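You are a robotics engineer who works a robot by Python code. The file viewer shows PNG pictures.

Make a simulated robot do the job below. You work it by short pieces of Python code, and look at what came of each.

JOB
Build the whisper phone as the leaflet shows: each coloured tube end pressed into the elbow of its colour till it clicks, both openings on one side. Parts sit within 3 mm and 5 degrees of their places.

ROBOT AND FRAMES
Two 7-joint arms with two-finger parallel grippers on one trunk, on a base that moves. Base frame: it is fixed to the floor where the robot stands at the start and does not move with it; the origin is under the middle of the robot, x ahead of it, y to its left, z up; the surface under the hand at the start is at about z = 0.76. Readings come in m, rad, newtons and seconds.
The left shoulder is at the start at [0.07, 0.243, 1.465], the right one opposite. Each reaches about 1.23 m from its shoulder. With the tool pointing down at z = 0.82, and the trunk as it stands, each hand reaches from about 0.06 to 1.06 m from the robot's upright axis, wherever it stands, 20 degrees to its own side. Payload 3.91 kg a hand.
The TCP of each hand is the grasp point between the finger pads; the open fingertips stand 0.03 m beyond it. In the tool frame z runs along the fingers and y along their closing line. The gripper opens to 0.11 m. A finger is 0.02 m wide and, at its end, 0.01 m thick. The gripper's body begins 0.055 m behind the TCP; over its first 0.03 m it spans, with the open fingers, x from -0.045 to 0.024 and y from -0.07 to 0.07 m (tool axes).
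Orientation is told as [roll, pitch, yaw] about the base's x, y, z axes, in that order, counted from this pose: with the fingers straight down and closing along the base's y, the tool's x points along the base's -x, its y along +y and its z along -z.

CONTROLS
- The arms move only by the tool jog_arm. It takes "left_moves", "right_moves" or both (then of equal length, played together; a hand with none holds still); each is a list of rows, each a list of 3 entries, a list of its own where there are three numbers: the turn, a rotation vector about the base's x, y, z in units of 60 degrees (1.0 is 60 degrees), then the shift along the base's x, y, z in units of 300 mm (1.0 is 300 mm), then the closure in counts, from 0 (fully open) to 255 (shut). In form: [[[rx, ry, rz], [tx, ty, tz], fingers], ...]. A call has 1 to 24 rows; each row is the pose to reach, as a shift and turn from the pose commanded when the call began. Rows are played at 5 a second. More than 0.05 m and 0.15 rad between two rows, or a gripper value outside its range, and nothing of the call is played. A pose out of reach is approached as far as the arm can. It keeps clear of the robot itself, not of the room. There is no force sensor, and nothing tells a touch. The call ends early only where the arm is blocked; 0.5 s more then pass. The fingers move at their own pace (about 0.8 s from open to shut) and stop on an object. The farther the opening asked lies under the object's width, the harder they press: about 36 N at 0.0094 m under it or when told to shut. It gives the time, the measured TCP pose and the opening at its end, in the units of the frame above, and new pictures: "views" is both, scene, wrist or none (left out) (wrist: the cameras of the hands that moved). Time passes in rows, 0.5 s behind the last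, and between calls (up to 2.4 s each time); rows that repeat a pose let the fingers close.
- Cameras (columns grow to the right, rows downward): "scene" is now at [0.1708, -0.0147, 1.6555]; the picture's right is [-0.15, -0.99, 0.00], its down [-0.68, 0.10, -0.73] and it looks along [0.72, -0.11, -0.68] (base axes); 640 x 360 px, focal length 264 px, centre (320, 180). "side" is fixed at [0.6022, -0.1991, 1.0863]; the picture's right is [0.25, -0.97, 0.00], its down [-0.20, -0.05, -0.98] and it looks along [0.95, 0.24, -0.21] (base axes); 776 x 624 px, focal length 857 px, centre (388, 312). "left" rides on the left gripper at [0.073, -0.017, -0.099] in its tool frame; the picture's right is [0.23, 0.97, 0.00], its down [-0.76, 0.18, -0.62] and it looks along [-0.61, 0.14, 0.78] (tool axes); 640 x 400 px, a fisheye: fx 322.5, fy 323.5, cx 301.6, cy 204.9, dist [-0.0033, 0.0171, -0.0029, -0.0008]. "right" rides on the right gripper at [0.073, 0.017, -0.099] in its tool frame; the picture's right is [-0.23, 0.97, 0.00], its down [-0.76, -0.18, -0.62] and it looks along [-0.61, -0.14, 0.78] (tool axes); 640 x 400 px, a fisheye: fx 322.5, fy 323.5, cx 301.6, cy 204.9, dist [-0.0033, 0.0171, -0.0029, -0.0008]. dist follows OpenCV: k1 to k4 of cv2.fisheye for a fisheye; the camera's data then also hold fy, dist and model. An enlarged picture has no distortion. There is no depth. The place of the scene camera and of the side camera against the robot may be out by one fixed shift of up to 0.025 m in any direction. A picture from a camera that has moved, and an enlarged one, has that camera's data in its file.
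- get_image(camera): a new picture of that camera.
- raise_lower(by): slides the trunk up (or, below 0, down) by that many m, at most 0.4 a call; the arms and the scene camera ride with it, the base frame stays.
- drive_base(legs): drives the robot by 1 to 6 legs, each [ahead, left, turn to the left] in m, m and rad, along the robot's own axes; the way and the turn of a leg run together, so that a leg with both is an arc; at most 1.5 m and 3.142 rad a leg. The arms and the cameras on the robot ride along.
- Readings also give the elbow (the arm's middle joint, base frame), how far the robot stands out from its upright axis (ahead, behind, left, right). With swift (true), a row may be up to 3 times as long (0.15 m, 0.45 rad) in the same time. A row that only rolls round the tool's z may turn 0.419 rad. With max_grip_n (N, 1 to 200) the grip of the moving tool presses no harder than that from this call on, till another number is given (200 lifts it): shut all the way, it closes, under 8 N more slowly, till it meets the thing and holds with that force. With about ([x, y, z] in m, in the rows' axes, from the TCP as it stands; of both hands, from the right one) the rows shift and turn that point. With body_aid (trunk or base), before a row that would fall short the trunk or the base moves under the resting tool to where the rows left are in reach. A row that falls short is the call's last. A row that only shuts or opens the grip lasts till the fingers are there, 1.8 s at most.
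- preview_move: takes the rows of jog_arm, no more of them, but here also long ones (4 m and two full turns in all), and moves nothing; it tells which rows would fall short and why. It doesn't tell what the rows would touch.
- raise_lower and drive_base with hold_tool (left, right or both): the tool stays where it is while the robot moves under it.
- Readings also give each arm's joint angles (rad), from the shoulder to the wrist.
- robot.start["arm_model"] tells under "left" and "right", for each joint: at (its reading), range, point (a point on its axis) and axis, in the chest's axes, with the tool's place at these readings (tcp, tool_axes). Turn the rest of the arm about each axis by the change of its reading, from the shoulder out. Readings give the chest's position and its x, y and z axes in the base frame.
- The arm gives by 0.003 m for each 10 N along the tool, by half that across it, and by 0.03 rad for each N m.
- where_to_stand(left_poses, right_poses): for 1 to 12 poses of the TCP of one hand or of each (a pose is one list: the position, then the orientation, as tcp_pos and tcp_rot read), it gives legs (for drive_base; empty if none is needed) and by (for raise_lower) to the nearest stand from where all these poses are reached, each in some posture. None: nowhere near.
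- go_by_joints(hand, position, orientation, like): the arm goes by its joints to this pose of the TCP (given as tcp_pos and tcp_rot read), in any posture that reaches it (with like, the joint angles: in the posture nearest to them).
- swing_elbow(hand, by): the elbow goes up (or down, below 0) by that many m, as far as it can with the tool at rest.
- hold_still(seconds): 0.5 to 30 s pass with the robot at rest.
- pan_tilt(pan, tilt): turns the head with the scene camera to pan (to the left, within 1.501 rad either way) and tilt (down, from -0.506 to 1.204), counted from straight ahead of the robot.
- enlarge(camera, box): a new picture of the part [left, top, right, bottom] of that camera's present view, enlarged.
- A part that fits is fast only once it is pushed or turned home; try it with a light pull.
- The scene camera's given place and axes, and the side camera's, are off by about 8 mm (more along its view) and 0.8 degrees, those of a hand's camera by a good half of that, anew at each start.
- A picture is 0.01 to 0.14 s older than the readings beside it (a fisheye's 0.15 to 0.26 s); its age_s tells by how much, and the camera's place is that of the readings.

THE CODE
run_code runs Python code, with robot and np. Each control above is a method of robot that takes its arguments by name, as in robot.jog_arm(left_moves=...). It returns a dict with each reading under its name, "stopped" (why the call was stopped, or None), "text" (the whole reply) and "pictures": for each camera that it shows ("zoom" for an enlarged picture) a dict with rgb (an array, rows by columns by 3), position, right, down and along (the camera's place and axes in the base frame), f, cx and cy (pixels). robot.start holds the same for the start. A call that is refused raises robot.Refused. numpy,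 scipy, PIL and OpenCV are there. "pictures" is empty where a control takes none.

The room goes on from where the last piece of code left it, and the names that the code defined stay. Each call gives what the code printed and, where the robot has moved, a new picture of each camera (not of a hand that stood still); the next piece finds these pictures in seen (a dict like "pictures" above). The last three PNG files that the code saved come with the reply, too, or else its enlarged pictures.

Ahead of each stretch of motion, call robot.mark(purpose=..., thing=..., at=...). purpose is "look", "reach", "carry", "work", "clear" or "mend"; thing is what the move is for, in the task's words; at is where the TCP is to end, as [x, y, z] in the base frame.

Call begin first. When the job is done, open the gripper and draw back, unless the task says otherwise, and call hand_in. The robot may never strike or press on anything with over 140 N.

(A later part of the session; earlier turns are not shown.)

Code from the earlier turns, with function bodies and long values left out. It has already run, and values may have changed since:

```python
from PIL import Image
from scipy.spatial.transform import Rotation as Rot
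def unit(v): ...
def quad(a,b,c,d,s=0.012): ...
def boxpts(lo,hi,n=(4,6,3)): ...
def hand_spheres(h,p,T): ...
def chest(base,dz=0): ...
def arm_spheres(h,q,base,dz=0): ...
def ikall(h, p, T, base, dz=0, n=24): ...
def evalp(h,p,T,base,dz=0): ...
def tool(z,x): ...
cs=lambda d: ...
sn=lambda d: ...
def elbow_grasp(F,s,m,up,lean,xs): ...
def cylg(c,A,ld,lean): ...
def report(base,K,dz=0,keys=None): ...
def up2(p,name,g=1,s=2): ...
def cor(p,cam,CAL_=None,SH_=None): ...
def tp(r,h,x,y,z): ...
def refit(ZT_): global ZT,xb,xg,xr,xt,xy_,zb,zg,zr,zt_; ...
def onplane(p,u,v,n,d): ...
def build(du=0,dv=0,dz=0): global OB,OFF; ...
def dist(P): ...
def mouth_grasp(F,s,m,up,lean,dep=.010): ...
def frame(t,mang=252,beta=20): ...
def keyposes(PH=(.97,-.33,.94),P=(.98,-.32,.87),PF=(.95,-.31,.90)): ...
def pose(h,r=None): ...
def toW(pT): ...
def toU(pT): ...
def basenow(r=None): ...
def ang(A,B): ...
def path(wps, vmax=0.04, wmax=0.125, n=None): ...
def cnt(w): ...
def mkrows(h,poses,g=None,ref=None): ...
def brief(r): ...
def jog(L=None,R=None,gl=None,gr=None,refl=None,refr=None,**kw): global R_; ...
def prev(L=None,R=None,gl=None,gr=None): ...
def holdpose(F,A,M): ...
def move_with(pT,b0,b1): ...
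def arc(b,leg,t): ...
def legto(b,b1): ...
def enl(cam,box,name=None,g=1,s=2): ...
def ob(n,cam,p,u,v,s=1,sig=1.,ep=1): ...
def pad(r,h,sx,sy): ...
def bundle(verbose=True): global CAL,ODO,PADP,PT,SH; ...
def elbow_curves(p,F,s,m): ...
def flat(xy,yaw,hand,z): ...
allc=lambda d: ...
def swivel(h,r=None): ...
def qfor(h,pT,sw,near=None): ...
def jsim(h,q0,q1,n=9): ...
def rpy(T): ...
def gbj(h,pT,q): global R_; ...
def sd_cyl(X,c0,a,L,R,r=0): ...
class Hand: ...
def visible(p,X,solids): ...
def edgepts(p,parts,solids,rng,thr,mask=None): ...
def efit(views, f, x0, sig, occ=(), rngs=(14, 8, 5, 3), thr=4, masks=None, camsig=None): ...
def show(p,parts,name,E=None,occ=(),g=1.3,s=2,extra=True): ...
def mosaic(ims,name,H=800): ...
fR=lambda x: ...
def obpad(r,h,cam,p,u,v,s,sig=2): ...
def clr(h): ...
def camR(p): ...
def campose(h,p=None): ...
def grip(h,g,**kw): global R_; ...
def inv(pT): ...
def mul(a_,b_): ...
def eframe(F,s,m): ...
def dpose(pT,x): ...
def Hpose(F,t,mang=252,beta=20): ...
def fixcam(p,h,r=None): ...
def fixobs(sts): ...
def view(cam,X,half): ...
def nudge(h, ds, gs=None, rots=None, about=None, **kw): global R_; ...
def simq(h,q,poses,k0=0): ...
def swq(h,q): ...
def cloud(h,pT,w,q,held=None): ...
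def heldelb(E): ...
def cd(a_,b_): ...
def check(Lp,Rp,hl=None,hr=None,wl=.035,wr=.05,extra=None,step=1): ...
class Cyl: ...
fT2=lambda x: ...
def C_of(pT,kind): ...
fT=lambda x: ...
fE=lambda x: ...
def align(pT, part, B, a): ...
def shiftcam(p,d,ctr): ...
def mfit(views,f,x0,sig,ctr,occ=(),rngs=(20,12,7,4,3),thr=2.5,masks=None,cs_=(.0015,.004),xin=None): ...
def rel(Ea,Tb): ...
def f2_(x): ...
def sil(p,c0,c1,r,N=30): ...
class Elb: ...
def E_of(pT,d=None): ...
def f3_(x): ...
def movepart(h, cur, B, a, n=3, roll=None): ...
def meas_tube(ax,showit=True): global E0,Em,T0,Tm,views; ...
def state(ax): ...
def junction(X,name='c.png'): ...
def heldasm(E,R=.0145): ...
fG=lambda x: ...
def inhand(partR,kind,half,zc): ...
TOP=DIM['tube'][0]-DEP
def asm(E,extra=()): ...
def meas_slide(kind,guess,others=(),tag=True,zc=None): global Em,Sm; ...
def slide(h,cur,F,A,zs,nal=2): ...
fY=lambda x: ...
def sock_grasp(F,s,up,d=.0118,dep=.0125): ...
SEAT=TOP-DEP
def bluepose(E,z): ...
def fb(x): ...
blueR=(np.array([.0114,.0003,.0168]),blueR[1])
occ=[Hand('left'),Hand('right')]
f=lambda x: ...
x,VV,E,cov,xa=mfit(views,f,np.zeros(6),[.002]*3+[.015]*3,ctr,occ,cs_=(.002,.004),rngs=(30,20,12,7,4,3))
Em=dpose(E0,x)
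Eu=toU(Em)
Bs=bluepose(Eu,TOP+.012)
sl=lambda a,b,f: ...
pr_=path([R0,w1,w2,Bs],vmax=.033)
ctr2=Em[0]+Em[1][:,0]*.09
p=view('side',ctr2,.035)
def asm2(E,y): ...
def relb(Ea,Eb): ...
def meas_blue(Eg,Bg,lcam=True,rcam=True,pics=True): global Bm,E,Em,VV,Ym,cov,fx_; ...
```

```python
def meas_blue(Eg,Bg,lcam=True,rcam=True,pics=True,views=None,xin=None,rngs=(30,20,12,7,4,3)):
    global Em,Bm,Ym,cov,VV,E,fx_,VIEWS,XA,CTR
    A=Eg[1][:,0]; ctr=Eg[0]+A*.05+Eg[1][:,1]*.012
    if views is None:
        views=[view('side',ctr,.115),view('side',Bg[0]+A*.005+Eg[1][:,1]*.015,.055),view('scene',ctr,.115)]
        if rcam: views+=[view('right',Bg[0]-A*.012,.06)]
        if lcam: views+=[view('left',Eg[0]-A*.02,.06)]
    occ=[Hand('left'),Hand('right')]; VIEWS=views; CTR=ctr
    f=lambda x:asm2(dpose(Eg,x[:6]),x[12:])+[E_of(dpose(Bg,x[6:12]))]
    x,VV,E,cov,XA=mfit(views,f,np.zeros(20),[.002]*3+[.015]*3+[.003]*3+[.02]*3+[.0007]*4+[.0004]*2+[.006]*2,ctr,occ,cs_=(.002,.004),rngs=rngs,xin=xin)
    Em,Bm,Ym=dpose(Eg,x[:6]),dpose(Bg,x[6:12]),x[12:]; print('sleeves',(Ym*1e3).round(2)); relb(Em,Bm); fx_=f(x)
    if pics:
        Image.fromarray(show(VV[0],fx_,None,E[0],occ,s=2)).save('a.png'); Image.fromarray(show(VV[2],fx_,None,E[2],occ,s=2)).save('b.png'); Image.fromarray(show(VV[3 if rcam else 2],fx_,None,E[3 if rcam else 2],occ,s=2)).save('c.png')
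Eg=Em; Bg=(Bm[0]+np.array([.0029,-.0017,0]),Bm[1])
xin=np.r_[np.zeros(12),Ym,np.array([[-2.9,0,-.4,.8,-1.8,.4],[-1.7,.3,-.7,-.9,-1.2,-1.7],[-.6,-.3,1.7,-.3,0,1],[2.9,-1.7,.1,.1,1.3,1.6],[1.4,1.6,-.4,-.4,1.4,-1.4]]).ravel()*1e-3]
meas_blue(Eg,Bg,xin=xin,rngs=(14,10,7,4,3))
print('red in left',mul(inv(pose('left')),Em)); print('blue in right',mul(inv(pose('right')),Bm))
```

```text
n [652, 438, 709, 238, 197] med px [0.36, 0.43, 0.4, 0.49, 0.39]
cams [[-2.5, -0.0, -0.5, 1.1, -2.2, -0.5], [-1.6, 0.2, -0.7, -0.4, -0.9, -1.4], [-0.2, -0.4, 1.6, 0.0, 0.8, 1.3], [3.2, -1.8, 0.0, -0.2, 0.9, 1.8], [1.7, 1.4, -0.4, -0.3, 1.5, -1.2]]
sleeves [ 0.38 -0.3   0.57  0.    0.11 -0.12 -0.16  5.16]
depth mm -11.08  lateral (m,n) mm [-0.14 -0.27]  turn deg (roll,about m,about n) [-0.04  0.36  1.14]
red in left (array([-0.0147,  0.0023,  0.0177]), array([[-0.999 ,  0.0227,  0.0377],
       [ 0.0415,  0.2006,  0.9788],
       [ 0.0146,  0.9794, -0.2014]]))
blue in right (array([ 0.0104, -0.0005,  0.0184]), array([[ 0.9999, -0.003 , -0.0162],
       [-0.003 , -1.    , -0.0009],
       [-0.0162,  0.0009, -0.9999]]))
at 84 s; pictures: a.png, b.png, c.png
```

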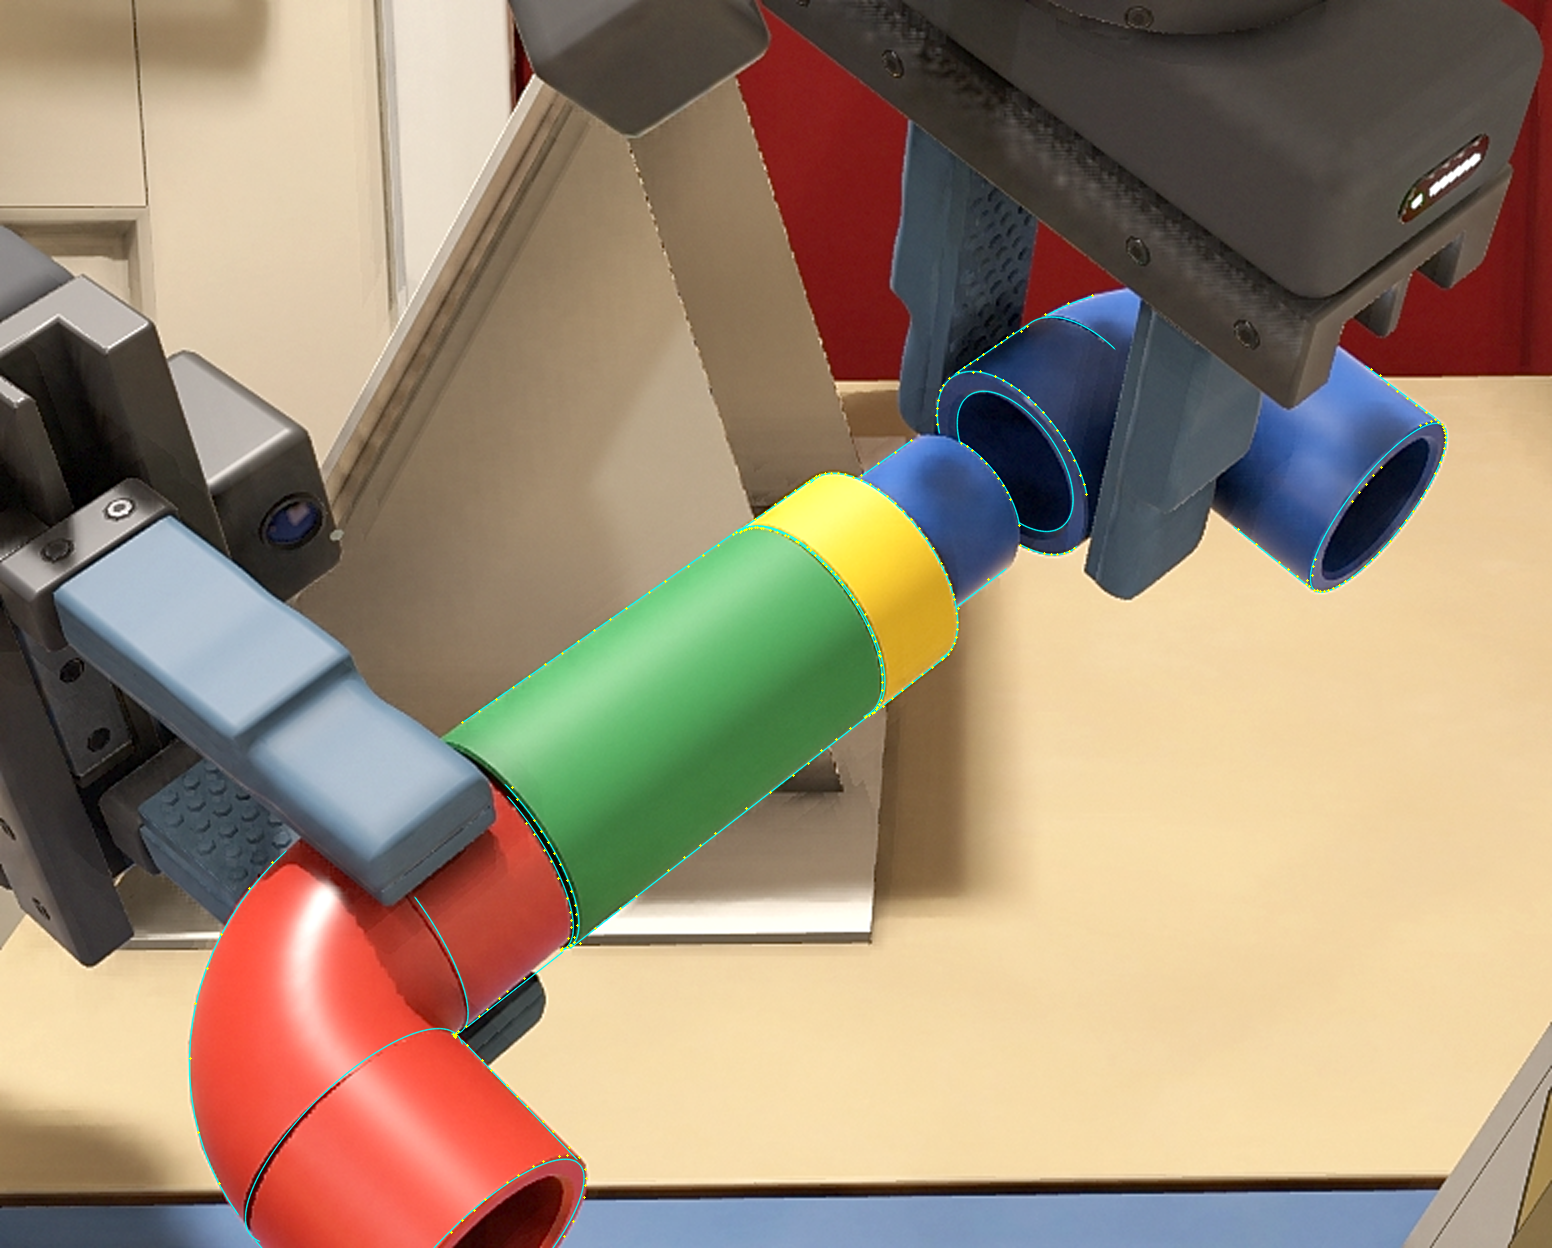

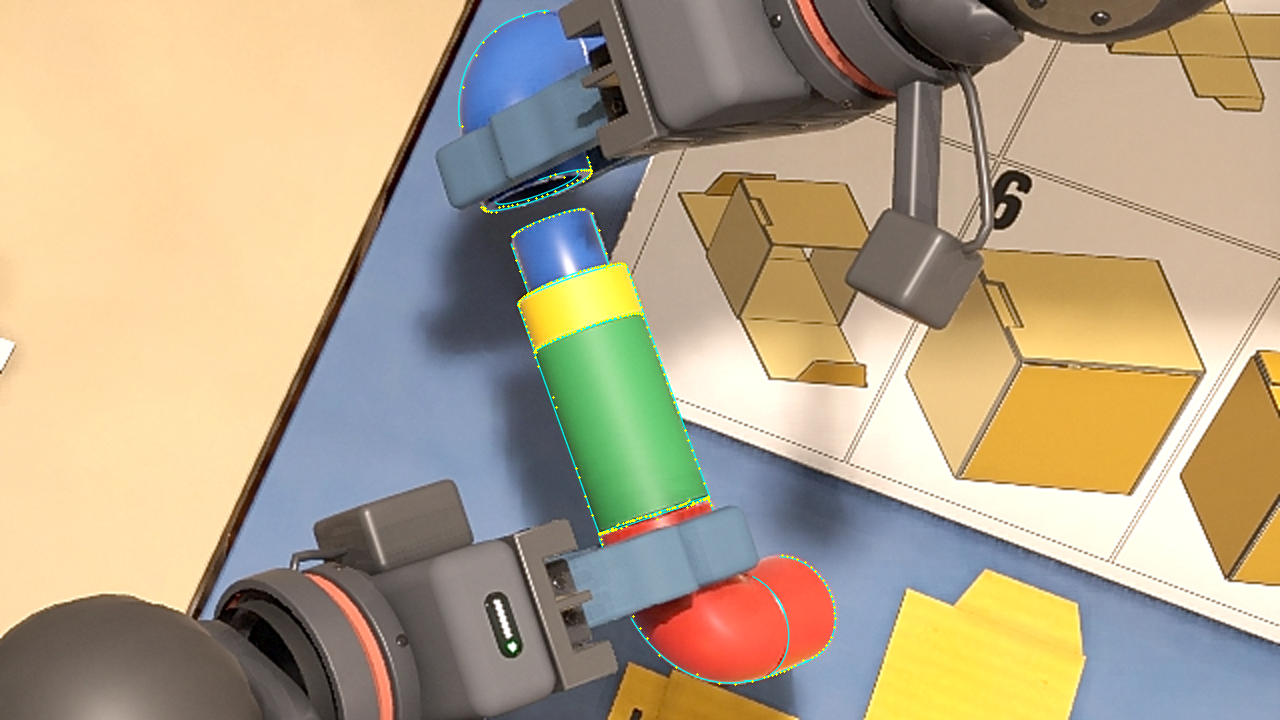

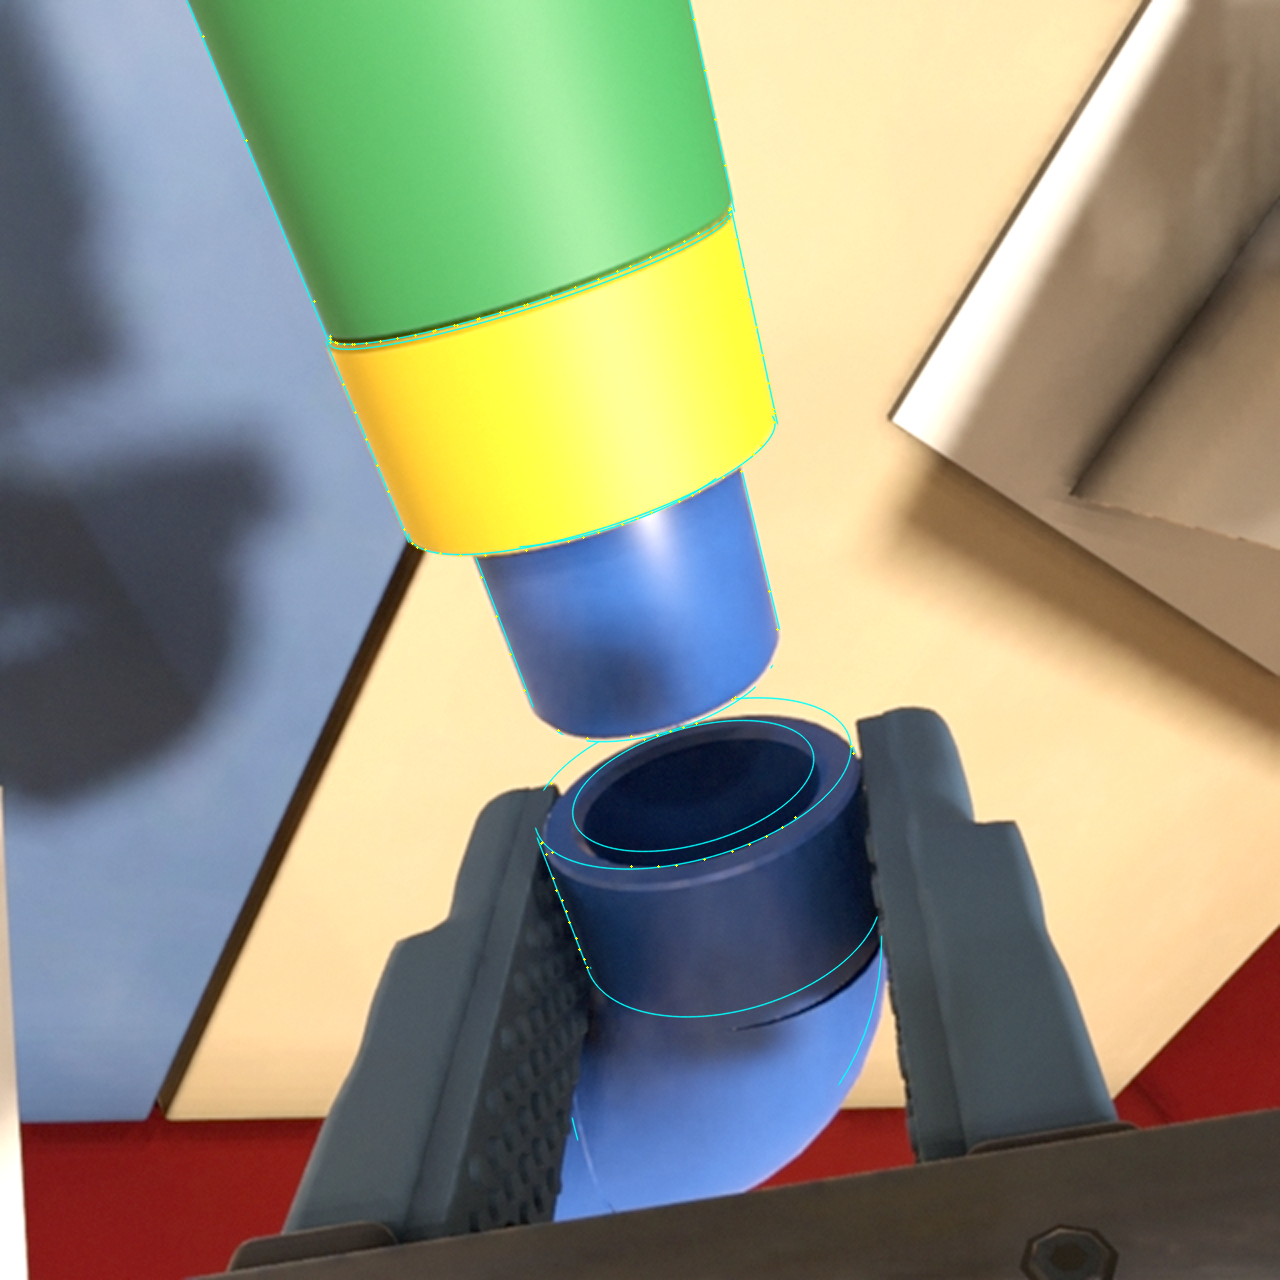

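```python
r=robot.get_image(camera='right'); print(r['text'][:600]); print({k:v for k,v in r['pictures']['right'].items() if k!='rgb'})
vr=VIEWS[3]; occ=[Hand('left'),Hand('right')]
B0=mul(pose('right'),blueR)
f=lambda x:[E_of(dpose(B0,x))]
x1,E1=efit([vr],f,np.zeros(6),[.002]*3+[.004]*3,occ,rngs=(12,7,4,3),thr=2.5); B1=dpose(B0,x1)
Eg=(Em[0]-np.array([.0032,-.0018,0]),Em[1])
g=lambda x:asm2(dpose(Eg,x),Ym)
x2,E2=efit([vr],g,np.zeros(6),[.002]*3+[.003]*3,occ,rngs=(12,7,4,3),thr=2.5); E1_=dpose(Eg,x2)
relb(E1_,B1); print(mul(inv(pose('right')),B1)[0])
show(vr,f(x1)+g(x2),'a.png',s=2)
meas_blue(Em,Bm,rcam=False,pics=False,rngs=(12,7,4,3))
```

```text
taken
{'position': array([ 0.9436, -0.0815,  1.0164]), 'right': array([0.5241, 0.6799, 0.5128]), 'down': array([ 0.2227, -0.6907,  0.688 ]), 'along': array([ 0.822 , -0.2464, -0.5133]), 'f': 322.5, 'cx': 301.6, 'cy': 204.9, 'fy': 323.5, 'dist': array([-0.0033,  0.0171, -0.0029, -0.0008]), 'model': 'fisheye', 'age_s': 0.254}
fit [-0.0007 -0.0001  0.0004  0.0224  0.0004 -0.0013] n [131] med 0.17
fit [ 0.0003  0.0003 -0.0001 -0.0003 -0.0017 -0.0071] n [201] med 0.43
depth mm -13.08  lateral (m,n) mm [-0.71 -1.22]  turn deg (roll,about m,about n) [ 0.8  -0.17  1.09]
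[0.0118 0.0002 0.0161]
n [661, 443, 696, 210] med px [0.33, 0.44, 0.4, 0.37]
cams [[-2.0, -0.2, -0.6, 0.8, -0.9, 0.3], [-1.0, -0.0, -0.8, -0.5, -0.5, -0.4], [0.3, -0.6, 1.6, 0.0, 0.9, 1.4], [2.1, 1.2, -0.3, -0.6, 0.7, -1.5]]
sleeves [ 0.46 -0.41  0.56  0.14  0.1  -0.04  2.76  2.8 ]
depth mm -10.80  lateral (m,n) mm [ 0.1 -0.7]  turn deg (roll,about m,about n) [0.41 0.57 1.08]
at 84 s; pictures: a.png
```

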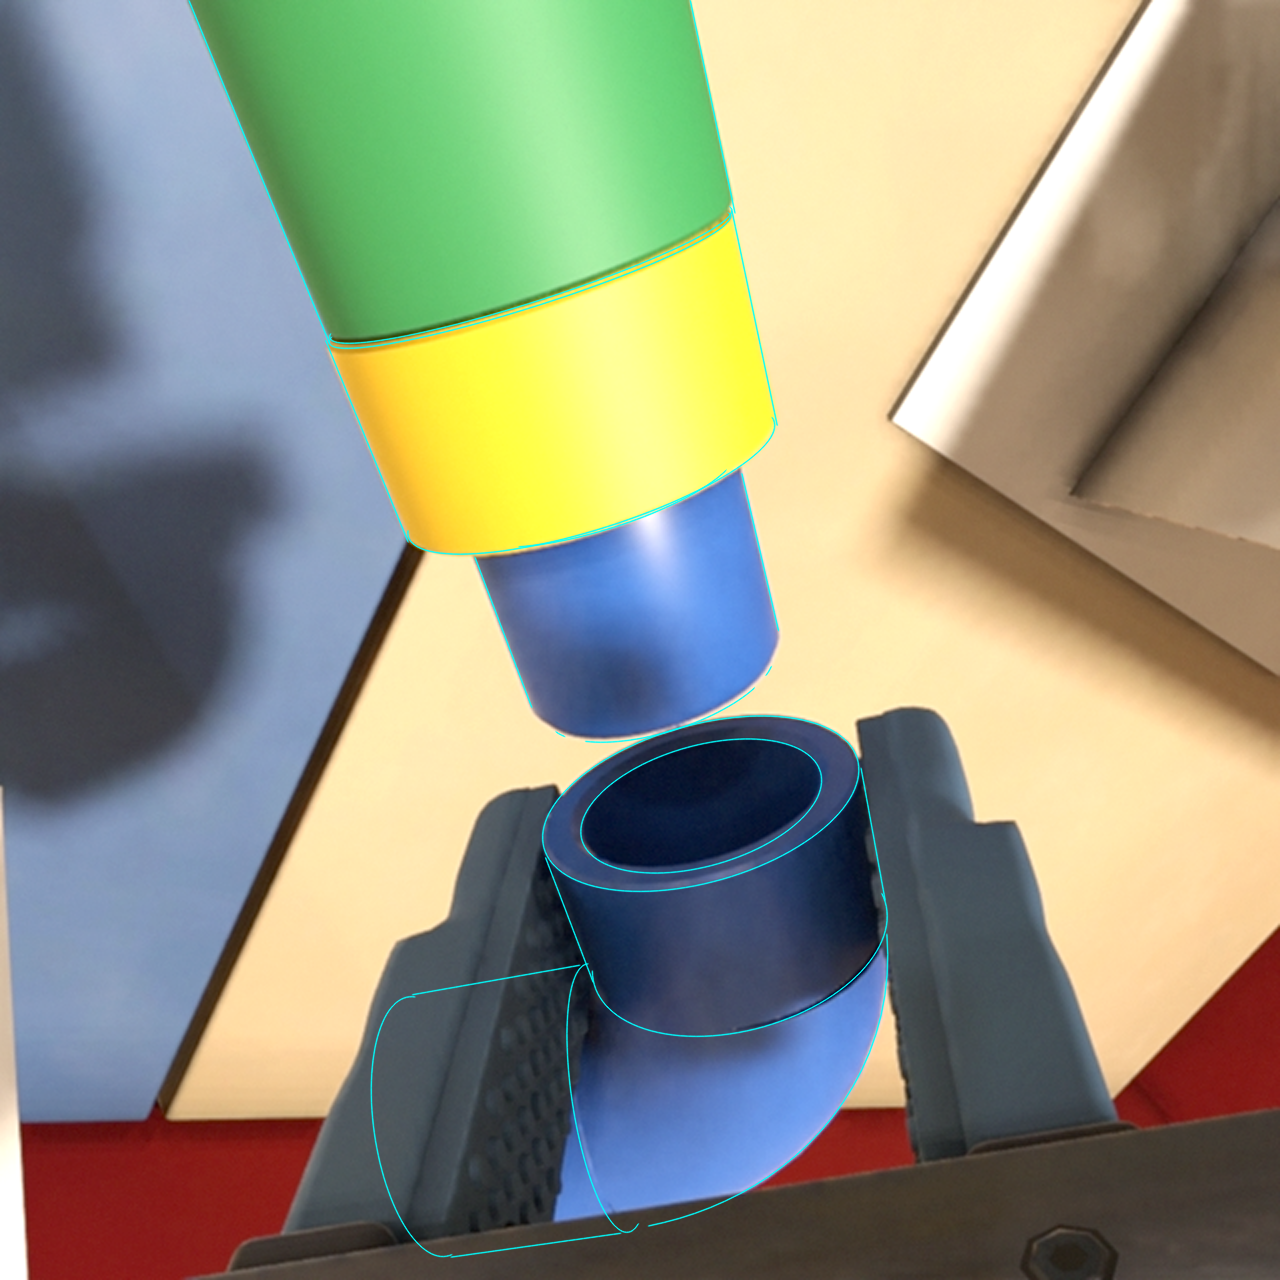

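```python
robot.mark(purpose='look',thing='blue elbow and tube end',at=[float(x) for x in pose('right')[0]])
R_=robot.hold_still(seconds=.5); brief(R_)
meas_blue(Em,Bm,rngs=(20,12,7,4,3))
print('red in left',mul(inv(pose('left')),Em)); print('blue in right',mul(inv(pose('right')),Bm))
```

```text
t 84.3 stopped None
left uvz [ 0.9163 -0.2543  0.8968] rot [-1.288, -0.37, -0.552] w 0.0343 q [0.248, 0.222, -1.244, 1.772, 0.782, -0.368, 0.688] elb [1.2782 0.3318 0.9503]
right uvz [ 0.9866 -0.3626  0.9504] rot [0.495, -0.335, -0.588] w 0.035 q [1.105, 1.342, -1.854, 2.124, 1.115, -0.44, 0.799] elb [ 0.4657 -0.3952  1.3851]
n [645, 438, 705, 289, 192] med px [0.34, 0.36, 0.39, 0.34, 0.39]
cams [[-2.0, -0.2, -0.3, 1.0, -1.4, 0.3], [-0.9, 0.0, -0.6, -0.1, -0.7, -1.0], [0.4, -0.7, 1.7, -0.5, 0.2, 1.2], [1.5, -0.8, -1.1, 0.0, 0.5, 0.4], [2.1, 1.4, -0.2, -0.1, 1.1, -0.9]]
sleeves [ 0.37 -0.27  0.61 -0.07  0.33 -0.16 -0.64  6.25]
depth mm -10.93  lateral (m,n) mm [ 0.22 -0.38]  turn deg (roll,about m,about n) [-0.09  0.27  1.06]
red in left (array([-0.015 ,  0.0024,  0.0177]), array([[-0.999 ,  0.0221,  0.0382],
       [ 0.0419,  0.2019,  0.9785],
       [ 0.0139,  0.9792, -0.2026]]))
blue in right (array([ 0.0103, -0.0006,  0.0182]), array([[ 0.9998, -0.0058, -0.0186],
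       [-0.0059, -1.    , -0.0015],
       [-0.0186,  0.0016, -0.9998]]))
at 84 s; pictures: scene, side, a.png, b.png, c.png
```

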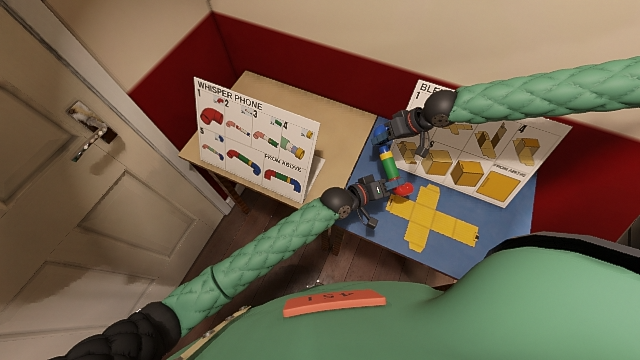

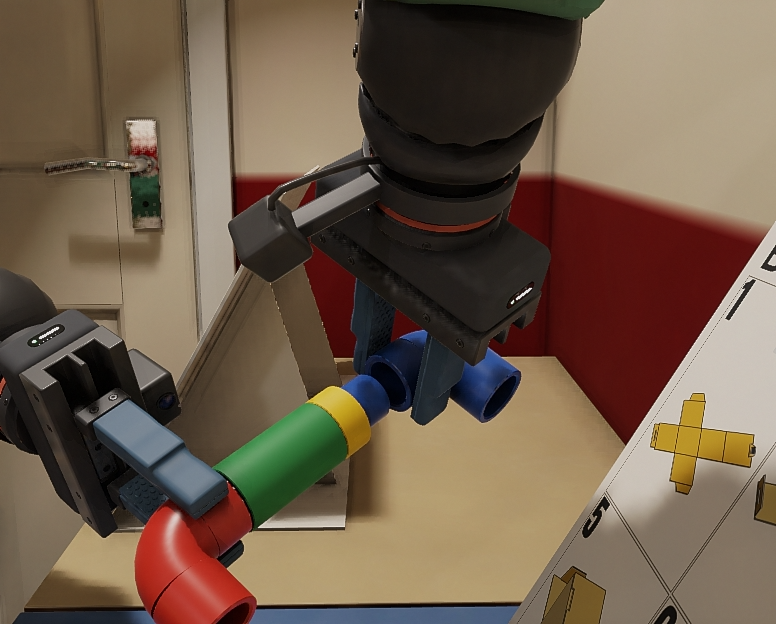

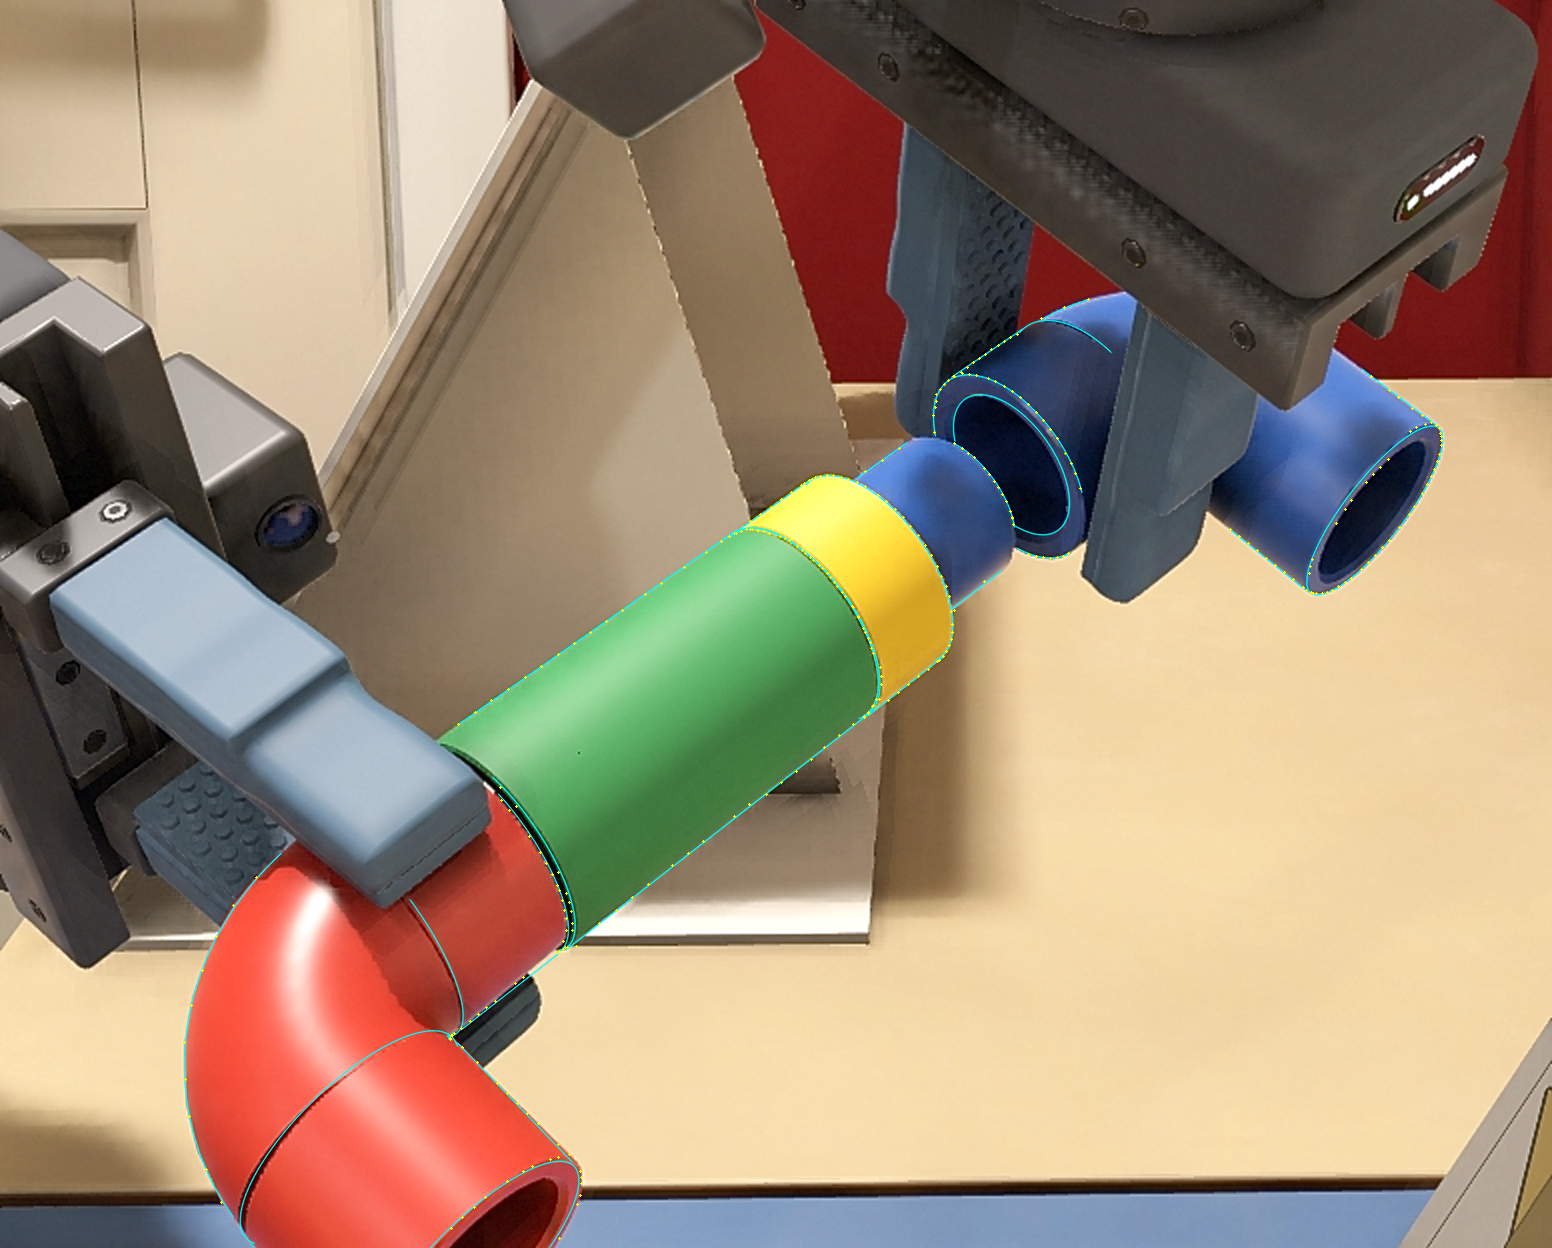

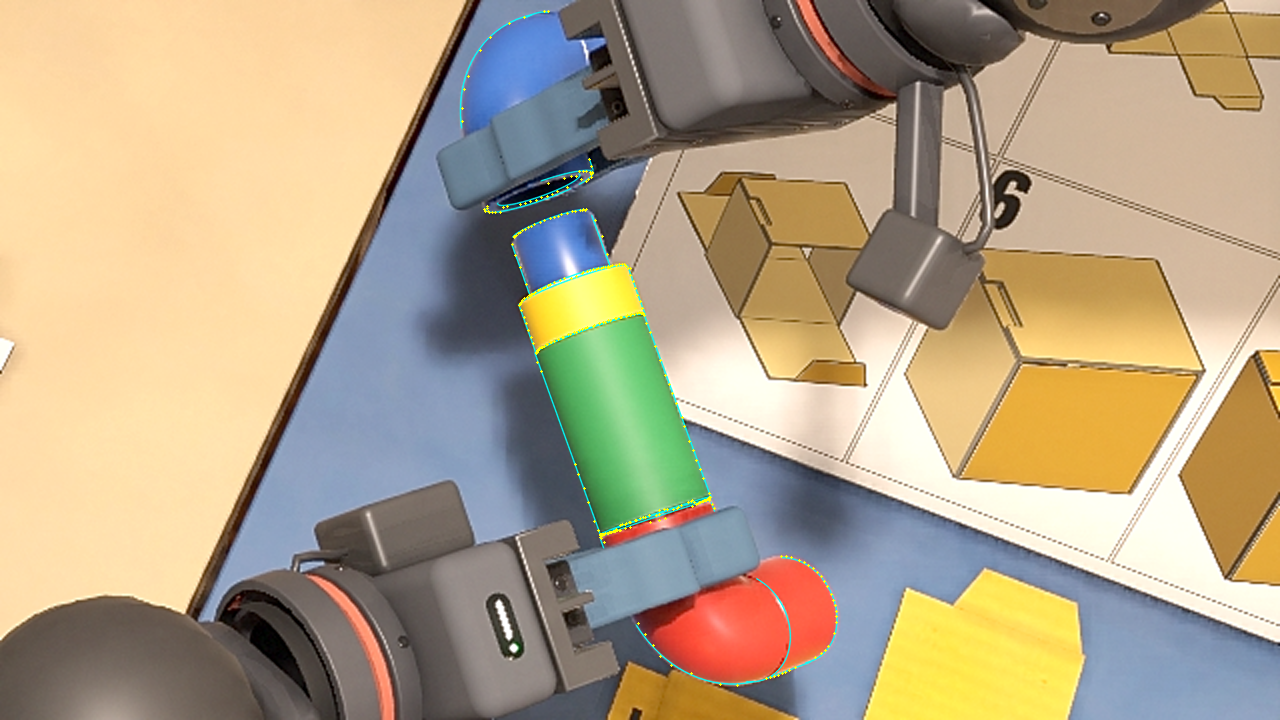

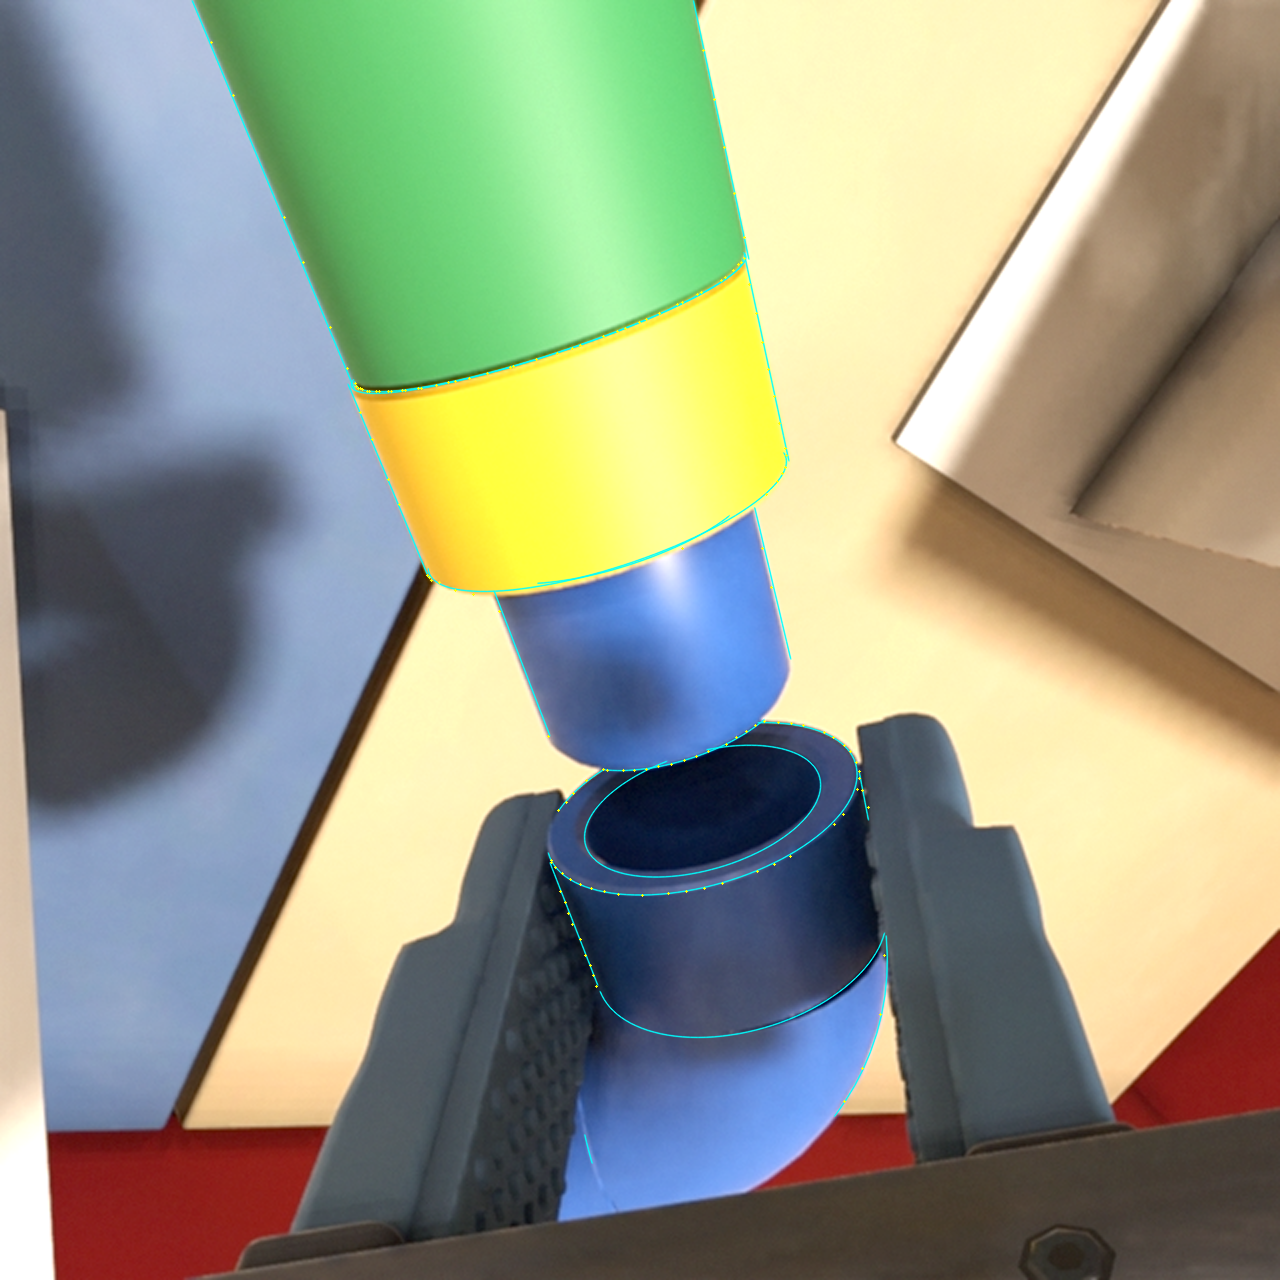

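```python
A=Em[1][:,0]; want=eframe(Em[0],-A,Em[1][:,1])[1]; w=Rot.from_matrix(want@Bm[1].T).as_rotvec(); p=pose('right')[0]
z0=(Bm[0]-Em[0])@A; lat=Bm[0]-Em[0]-A*z0
zs=[.108,.1035,.099,.0935,.088,.0835,.080,.0775,.0756]; ds=[];ws=[]
for i,z in enumerate(zs):
    f_=min(1,(i+1)/2); ds.append(Em[0]+A*z+lat*(1-f_)+Rot.from_rotvec(w*f_).apply(p-Bm[0])-p); ws.append(w*f_)
pl0=pose('left'); pr0=pose('right'); redL=mul(inv(pl0),Em); blueR=mul(inv(pr0),Bm); Apush=A.copy()
robot.mark(purpose='work',thing='blue elbow pressed onto the blue tube end',at=[float(x) for x in p+ds[-1]])
r=nudge('right',ds,rots=ws)
print('left moved along A',(pose('left')[0]-pl0[0])@A*1e3,'right moved along A',(pose('right')[0]-pr0[0])@A*1e3,'asked',ds[-1]@A*1e3)
meas_blue(mul(pose('left'),redL),mul(pose('right'),blueR))
print('red in left',mul(inv(pose('left')),Em)); print('blue in right',mul(inv(pose('right')),Bm))
```

```text
moved mm [-20.9665  21.5002 -11.9   ] asked [-23.5094  25.0382 -11.8155]
t 86.3 stopped None
left uvz [ 0.9164 -0.2525  0.8956] rot [-1.284, -0.369, -0.555] w 0.0345 q [0.248, 0.222, -1.246, 1.772, 0.784, -0.372, 0.689] elb [1.2724 0.336  0.9518]
right uvz [ 0.9656 -0.3411  0.9385] rot [0.491, -0.34, -0.568] w 0.035 q [1.054, 1.367, -1.855, 2.154, 1.028, -0.421, 0.834] elb [ 0.4505 -0.3837  1.387 ]
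left moved along A -1.5534492655235477 right moved along A -32.259862509136845 asked -36.31658210505986
n [606, 464, 513, 271, 184] med px [0.3, 0.38, 0.3, 0.41, 0.27]
cams [[-1.2, 0.4, -0.1, 0.9, -1.4, 2.3], [-0.0, 0.7, -0.5, 0.6, 0.7, 2.0], [0.7, -1.2, 0.7, -0.7, -1.4, -0.5], [0.5, -0.0, -0.1, 1.8, 1.4, -2.4], [1.7, -0.1, -0.4, -2.6, 2.1, -0.2]]
sleeves [ 0.3   0.42  0.12  0.37 -0.32 -0.78 -0.8   3.55]
depth mm 21.98  lateral (m,n) mm [0.01 0.21]  turn deg (roll,about m,about n) [-2.12  1.77 -0.36]
red in left (array([-0.0148,  0.0016,  0.0183]), array([[-0.999 ,  0.0314,  0.0316],
       [ 0.0377,  0.2152,  0.9758],
       [ 0.0239,  0.9761, -0.2162]]))
blue in right (array([ 0.0127, -0.0001,  0.0173]), array([[ 0.9998,  0.0006,  0.0186],
       [ 0.0002, -0.9998,  0.0193],
       [ 0.0186, -0.0193, -0.9996]]))
at 86 s; pictures: scene, right, side, a.png, b.png, c.png
```

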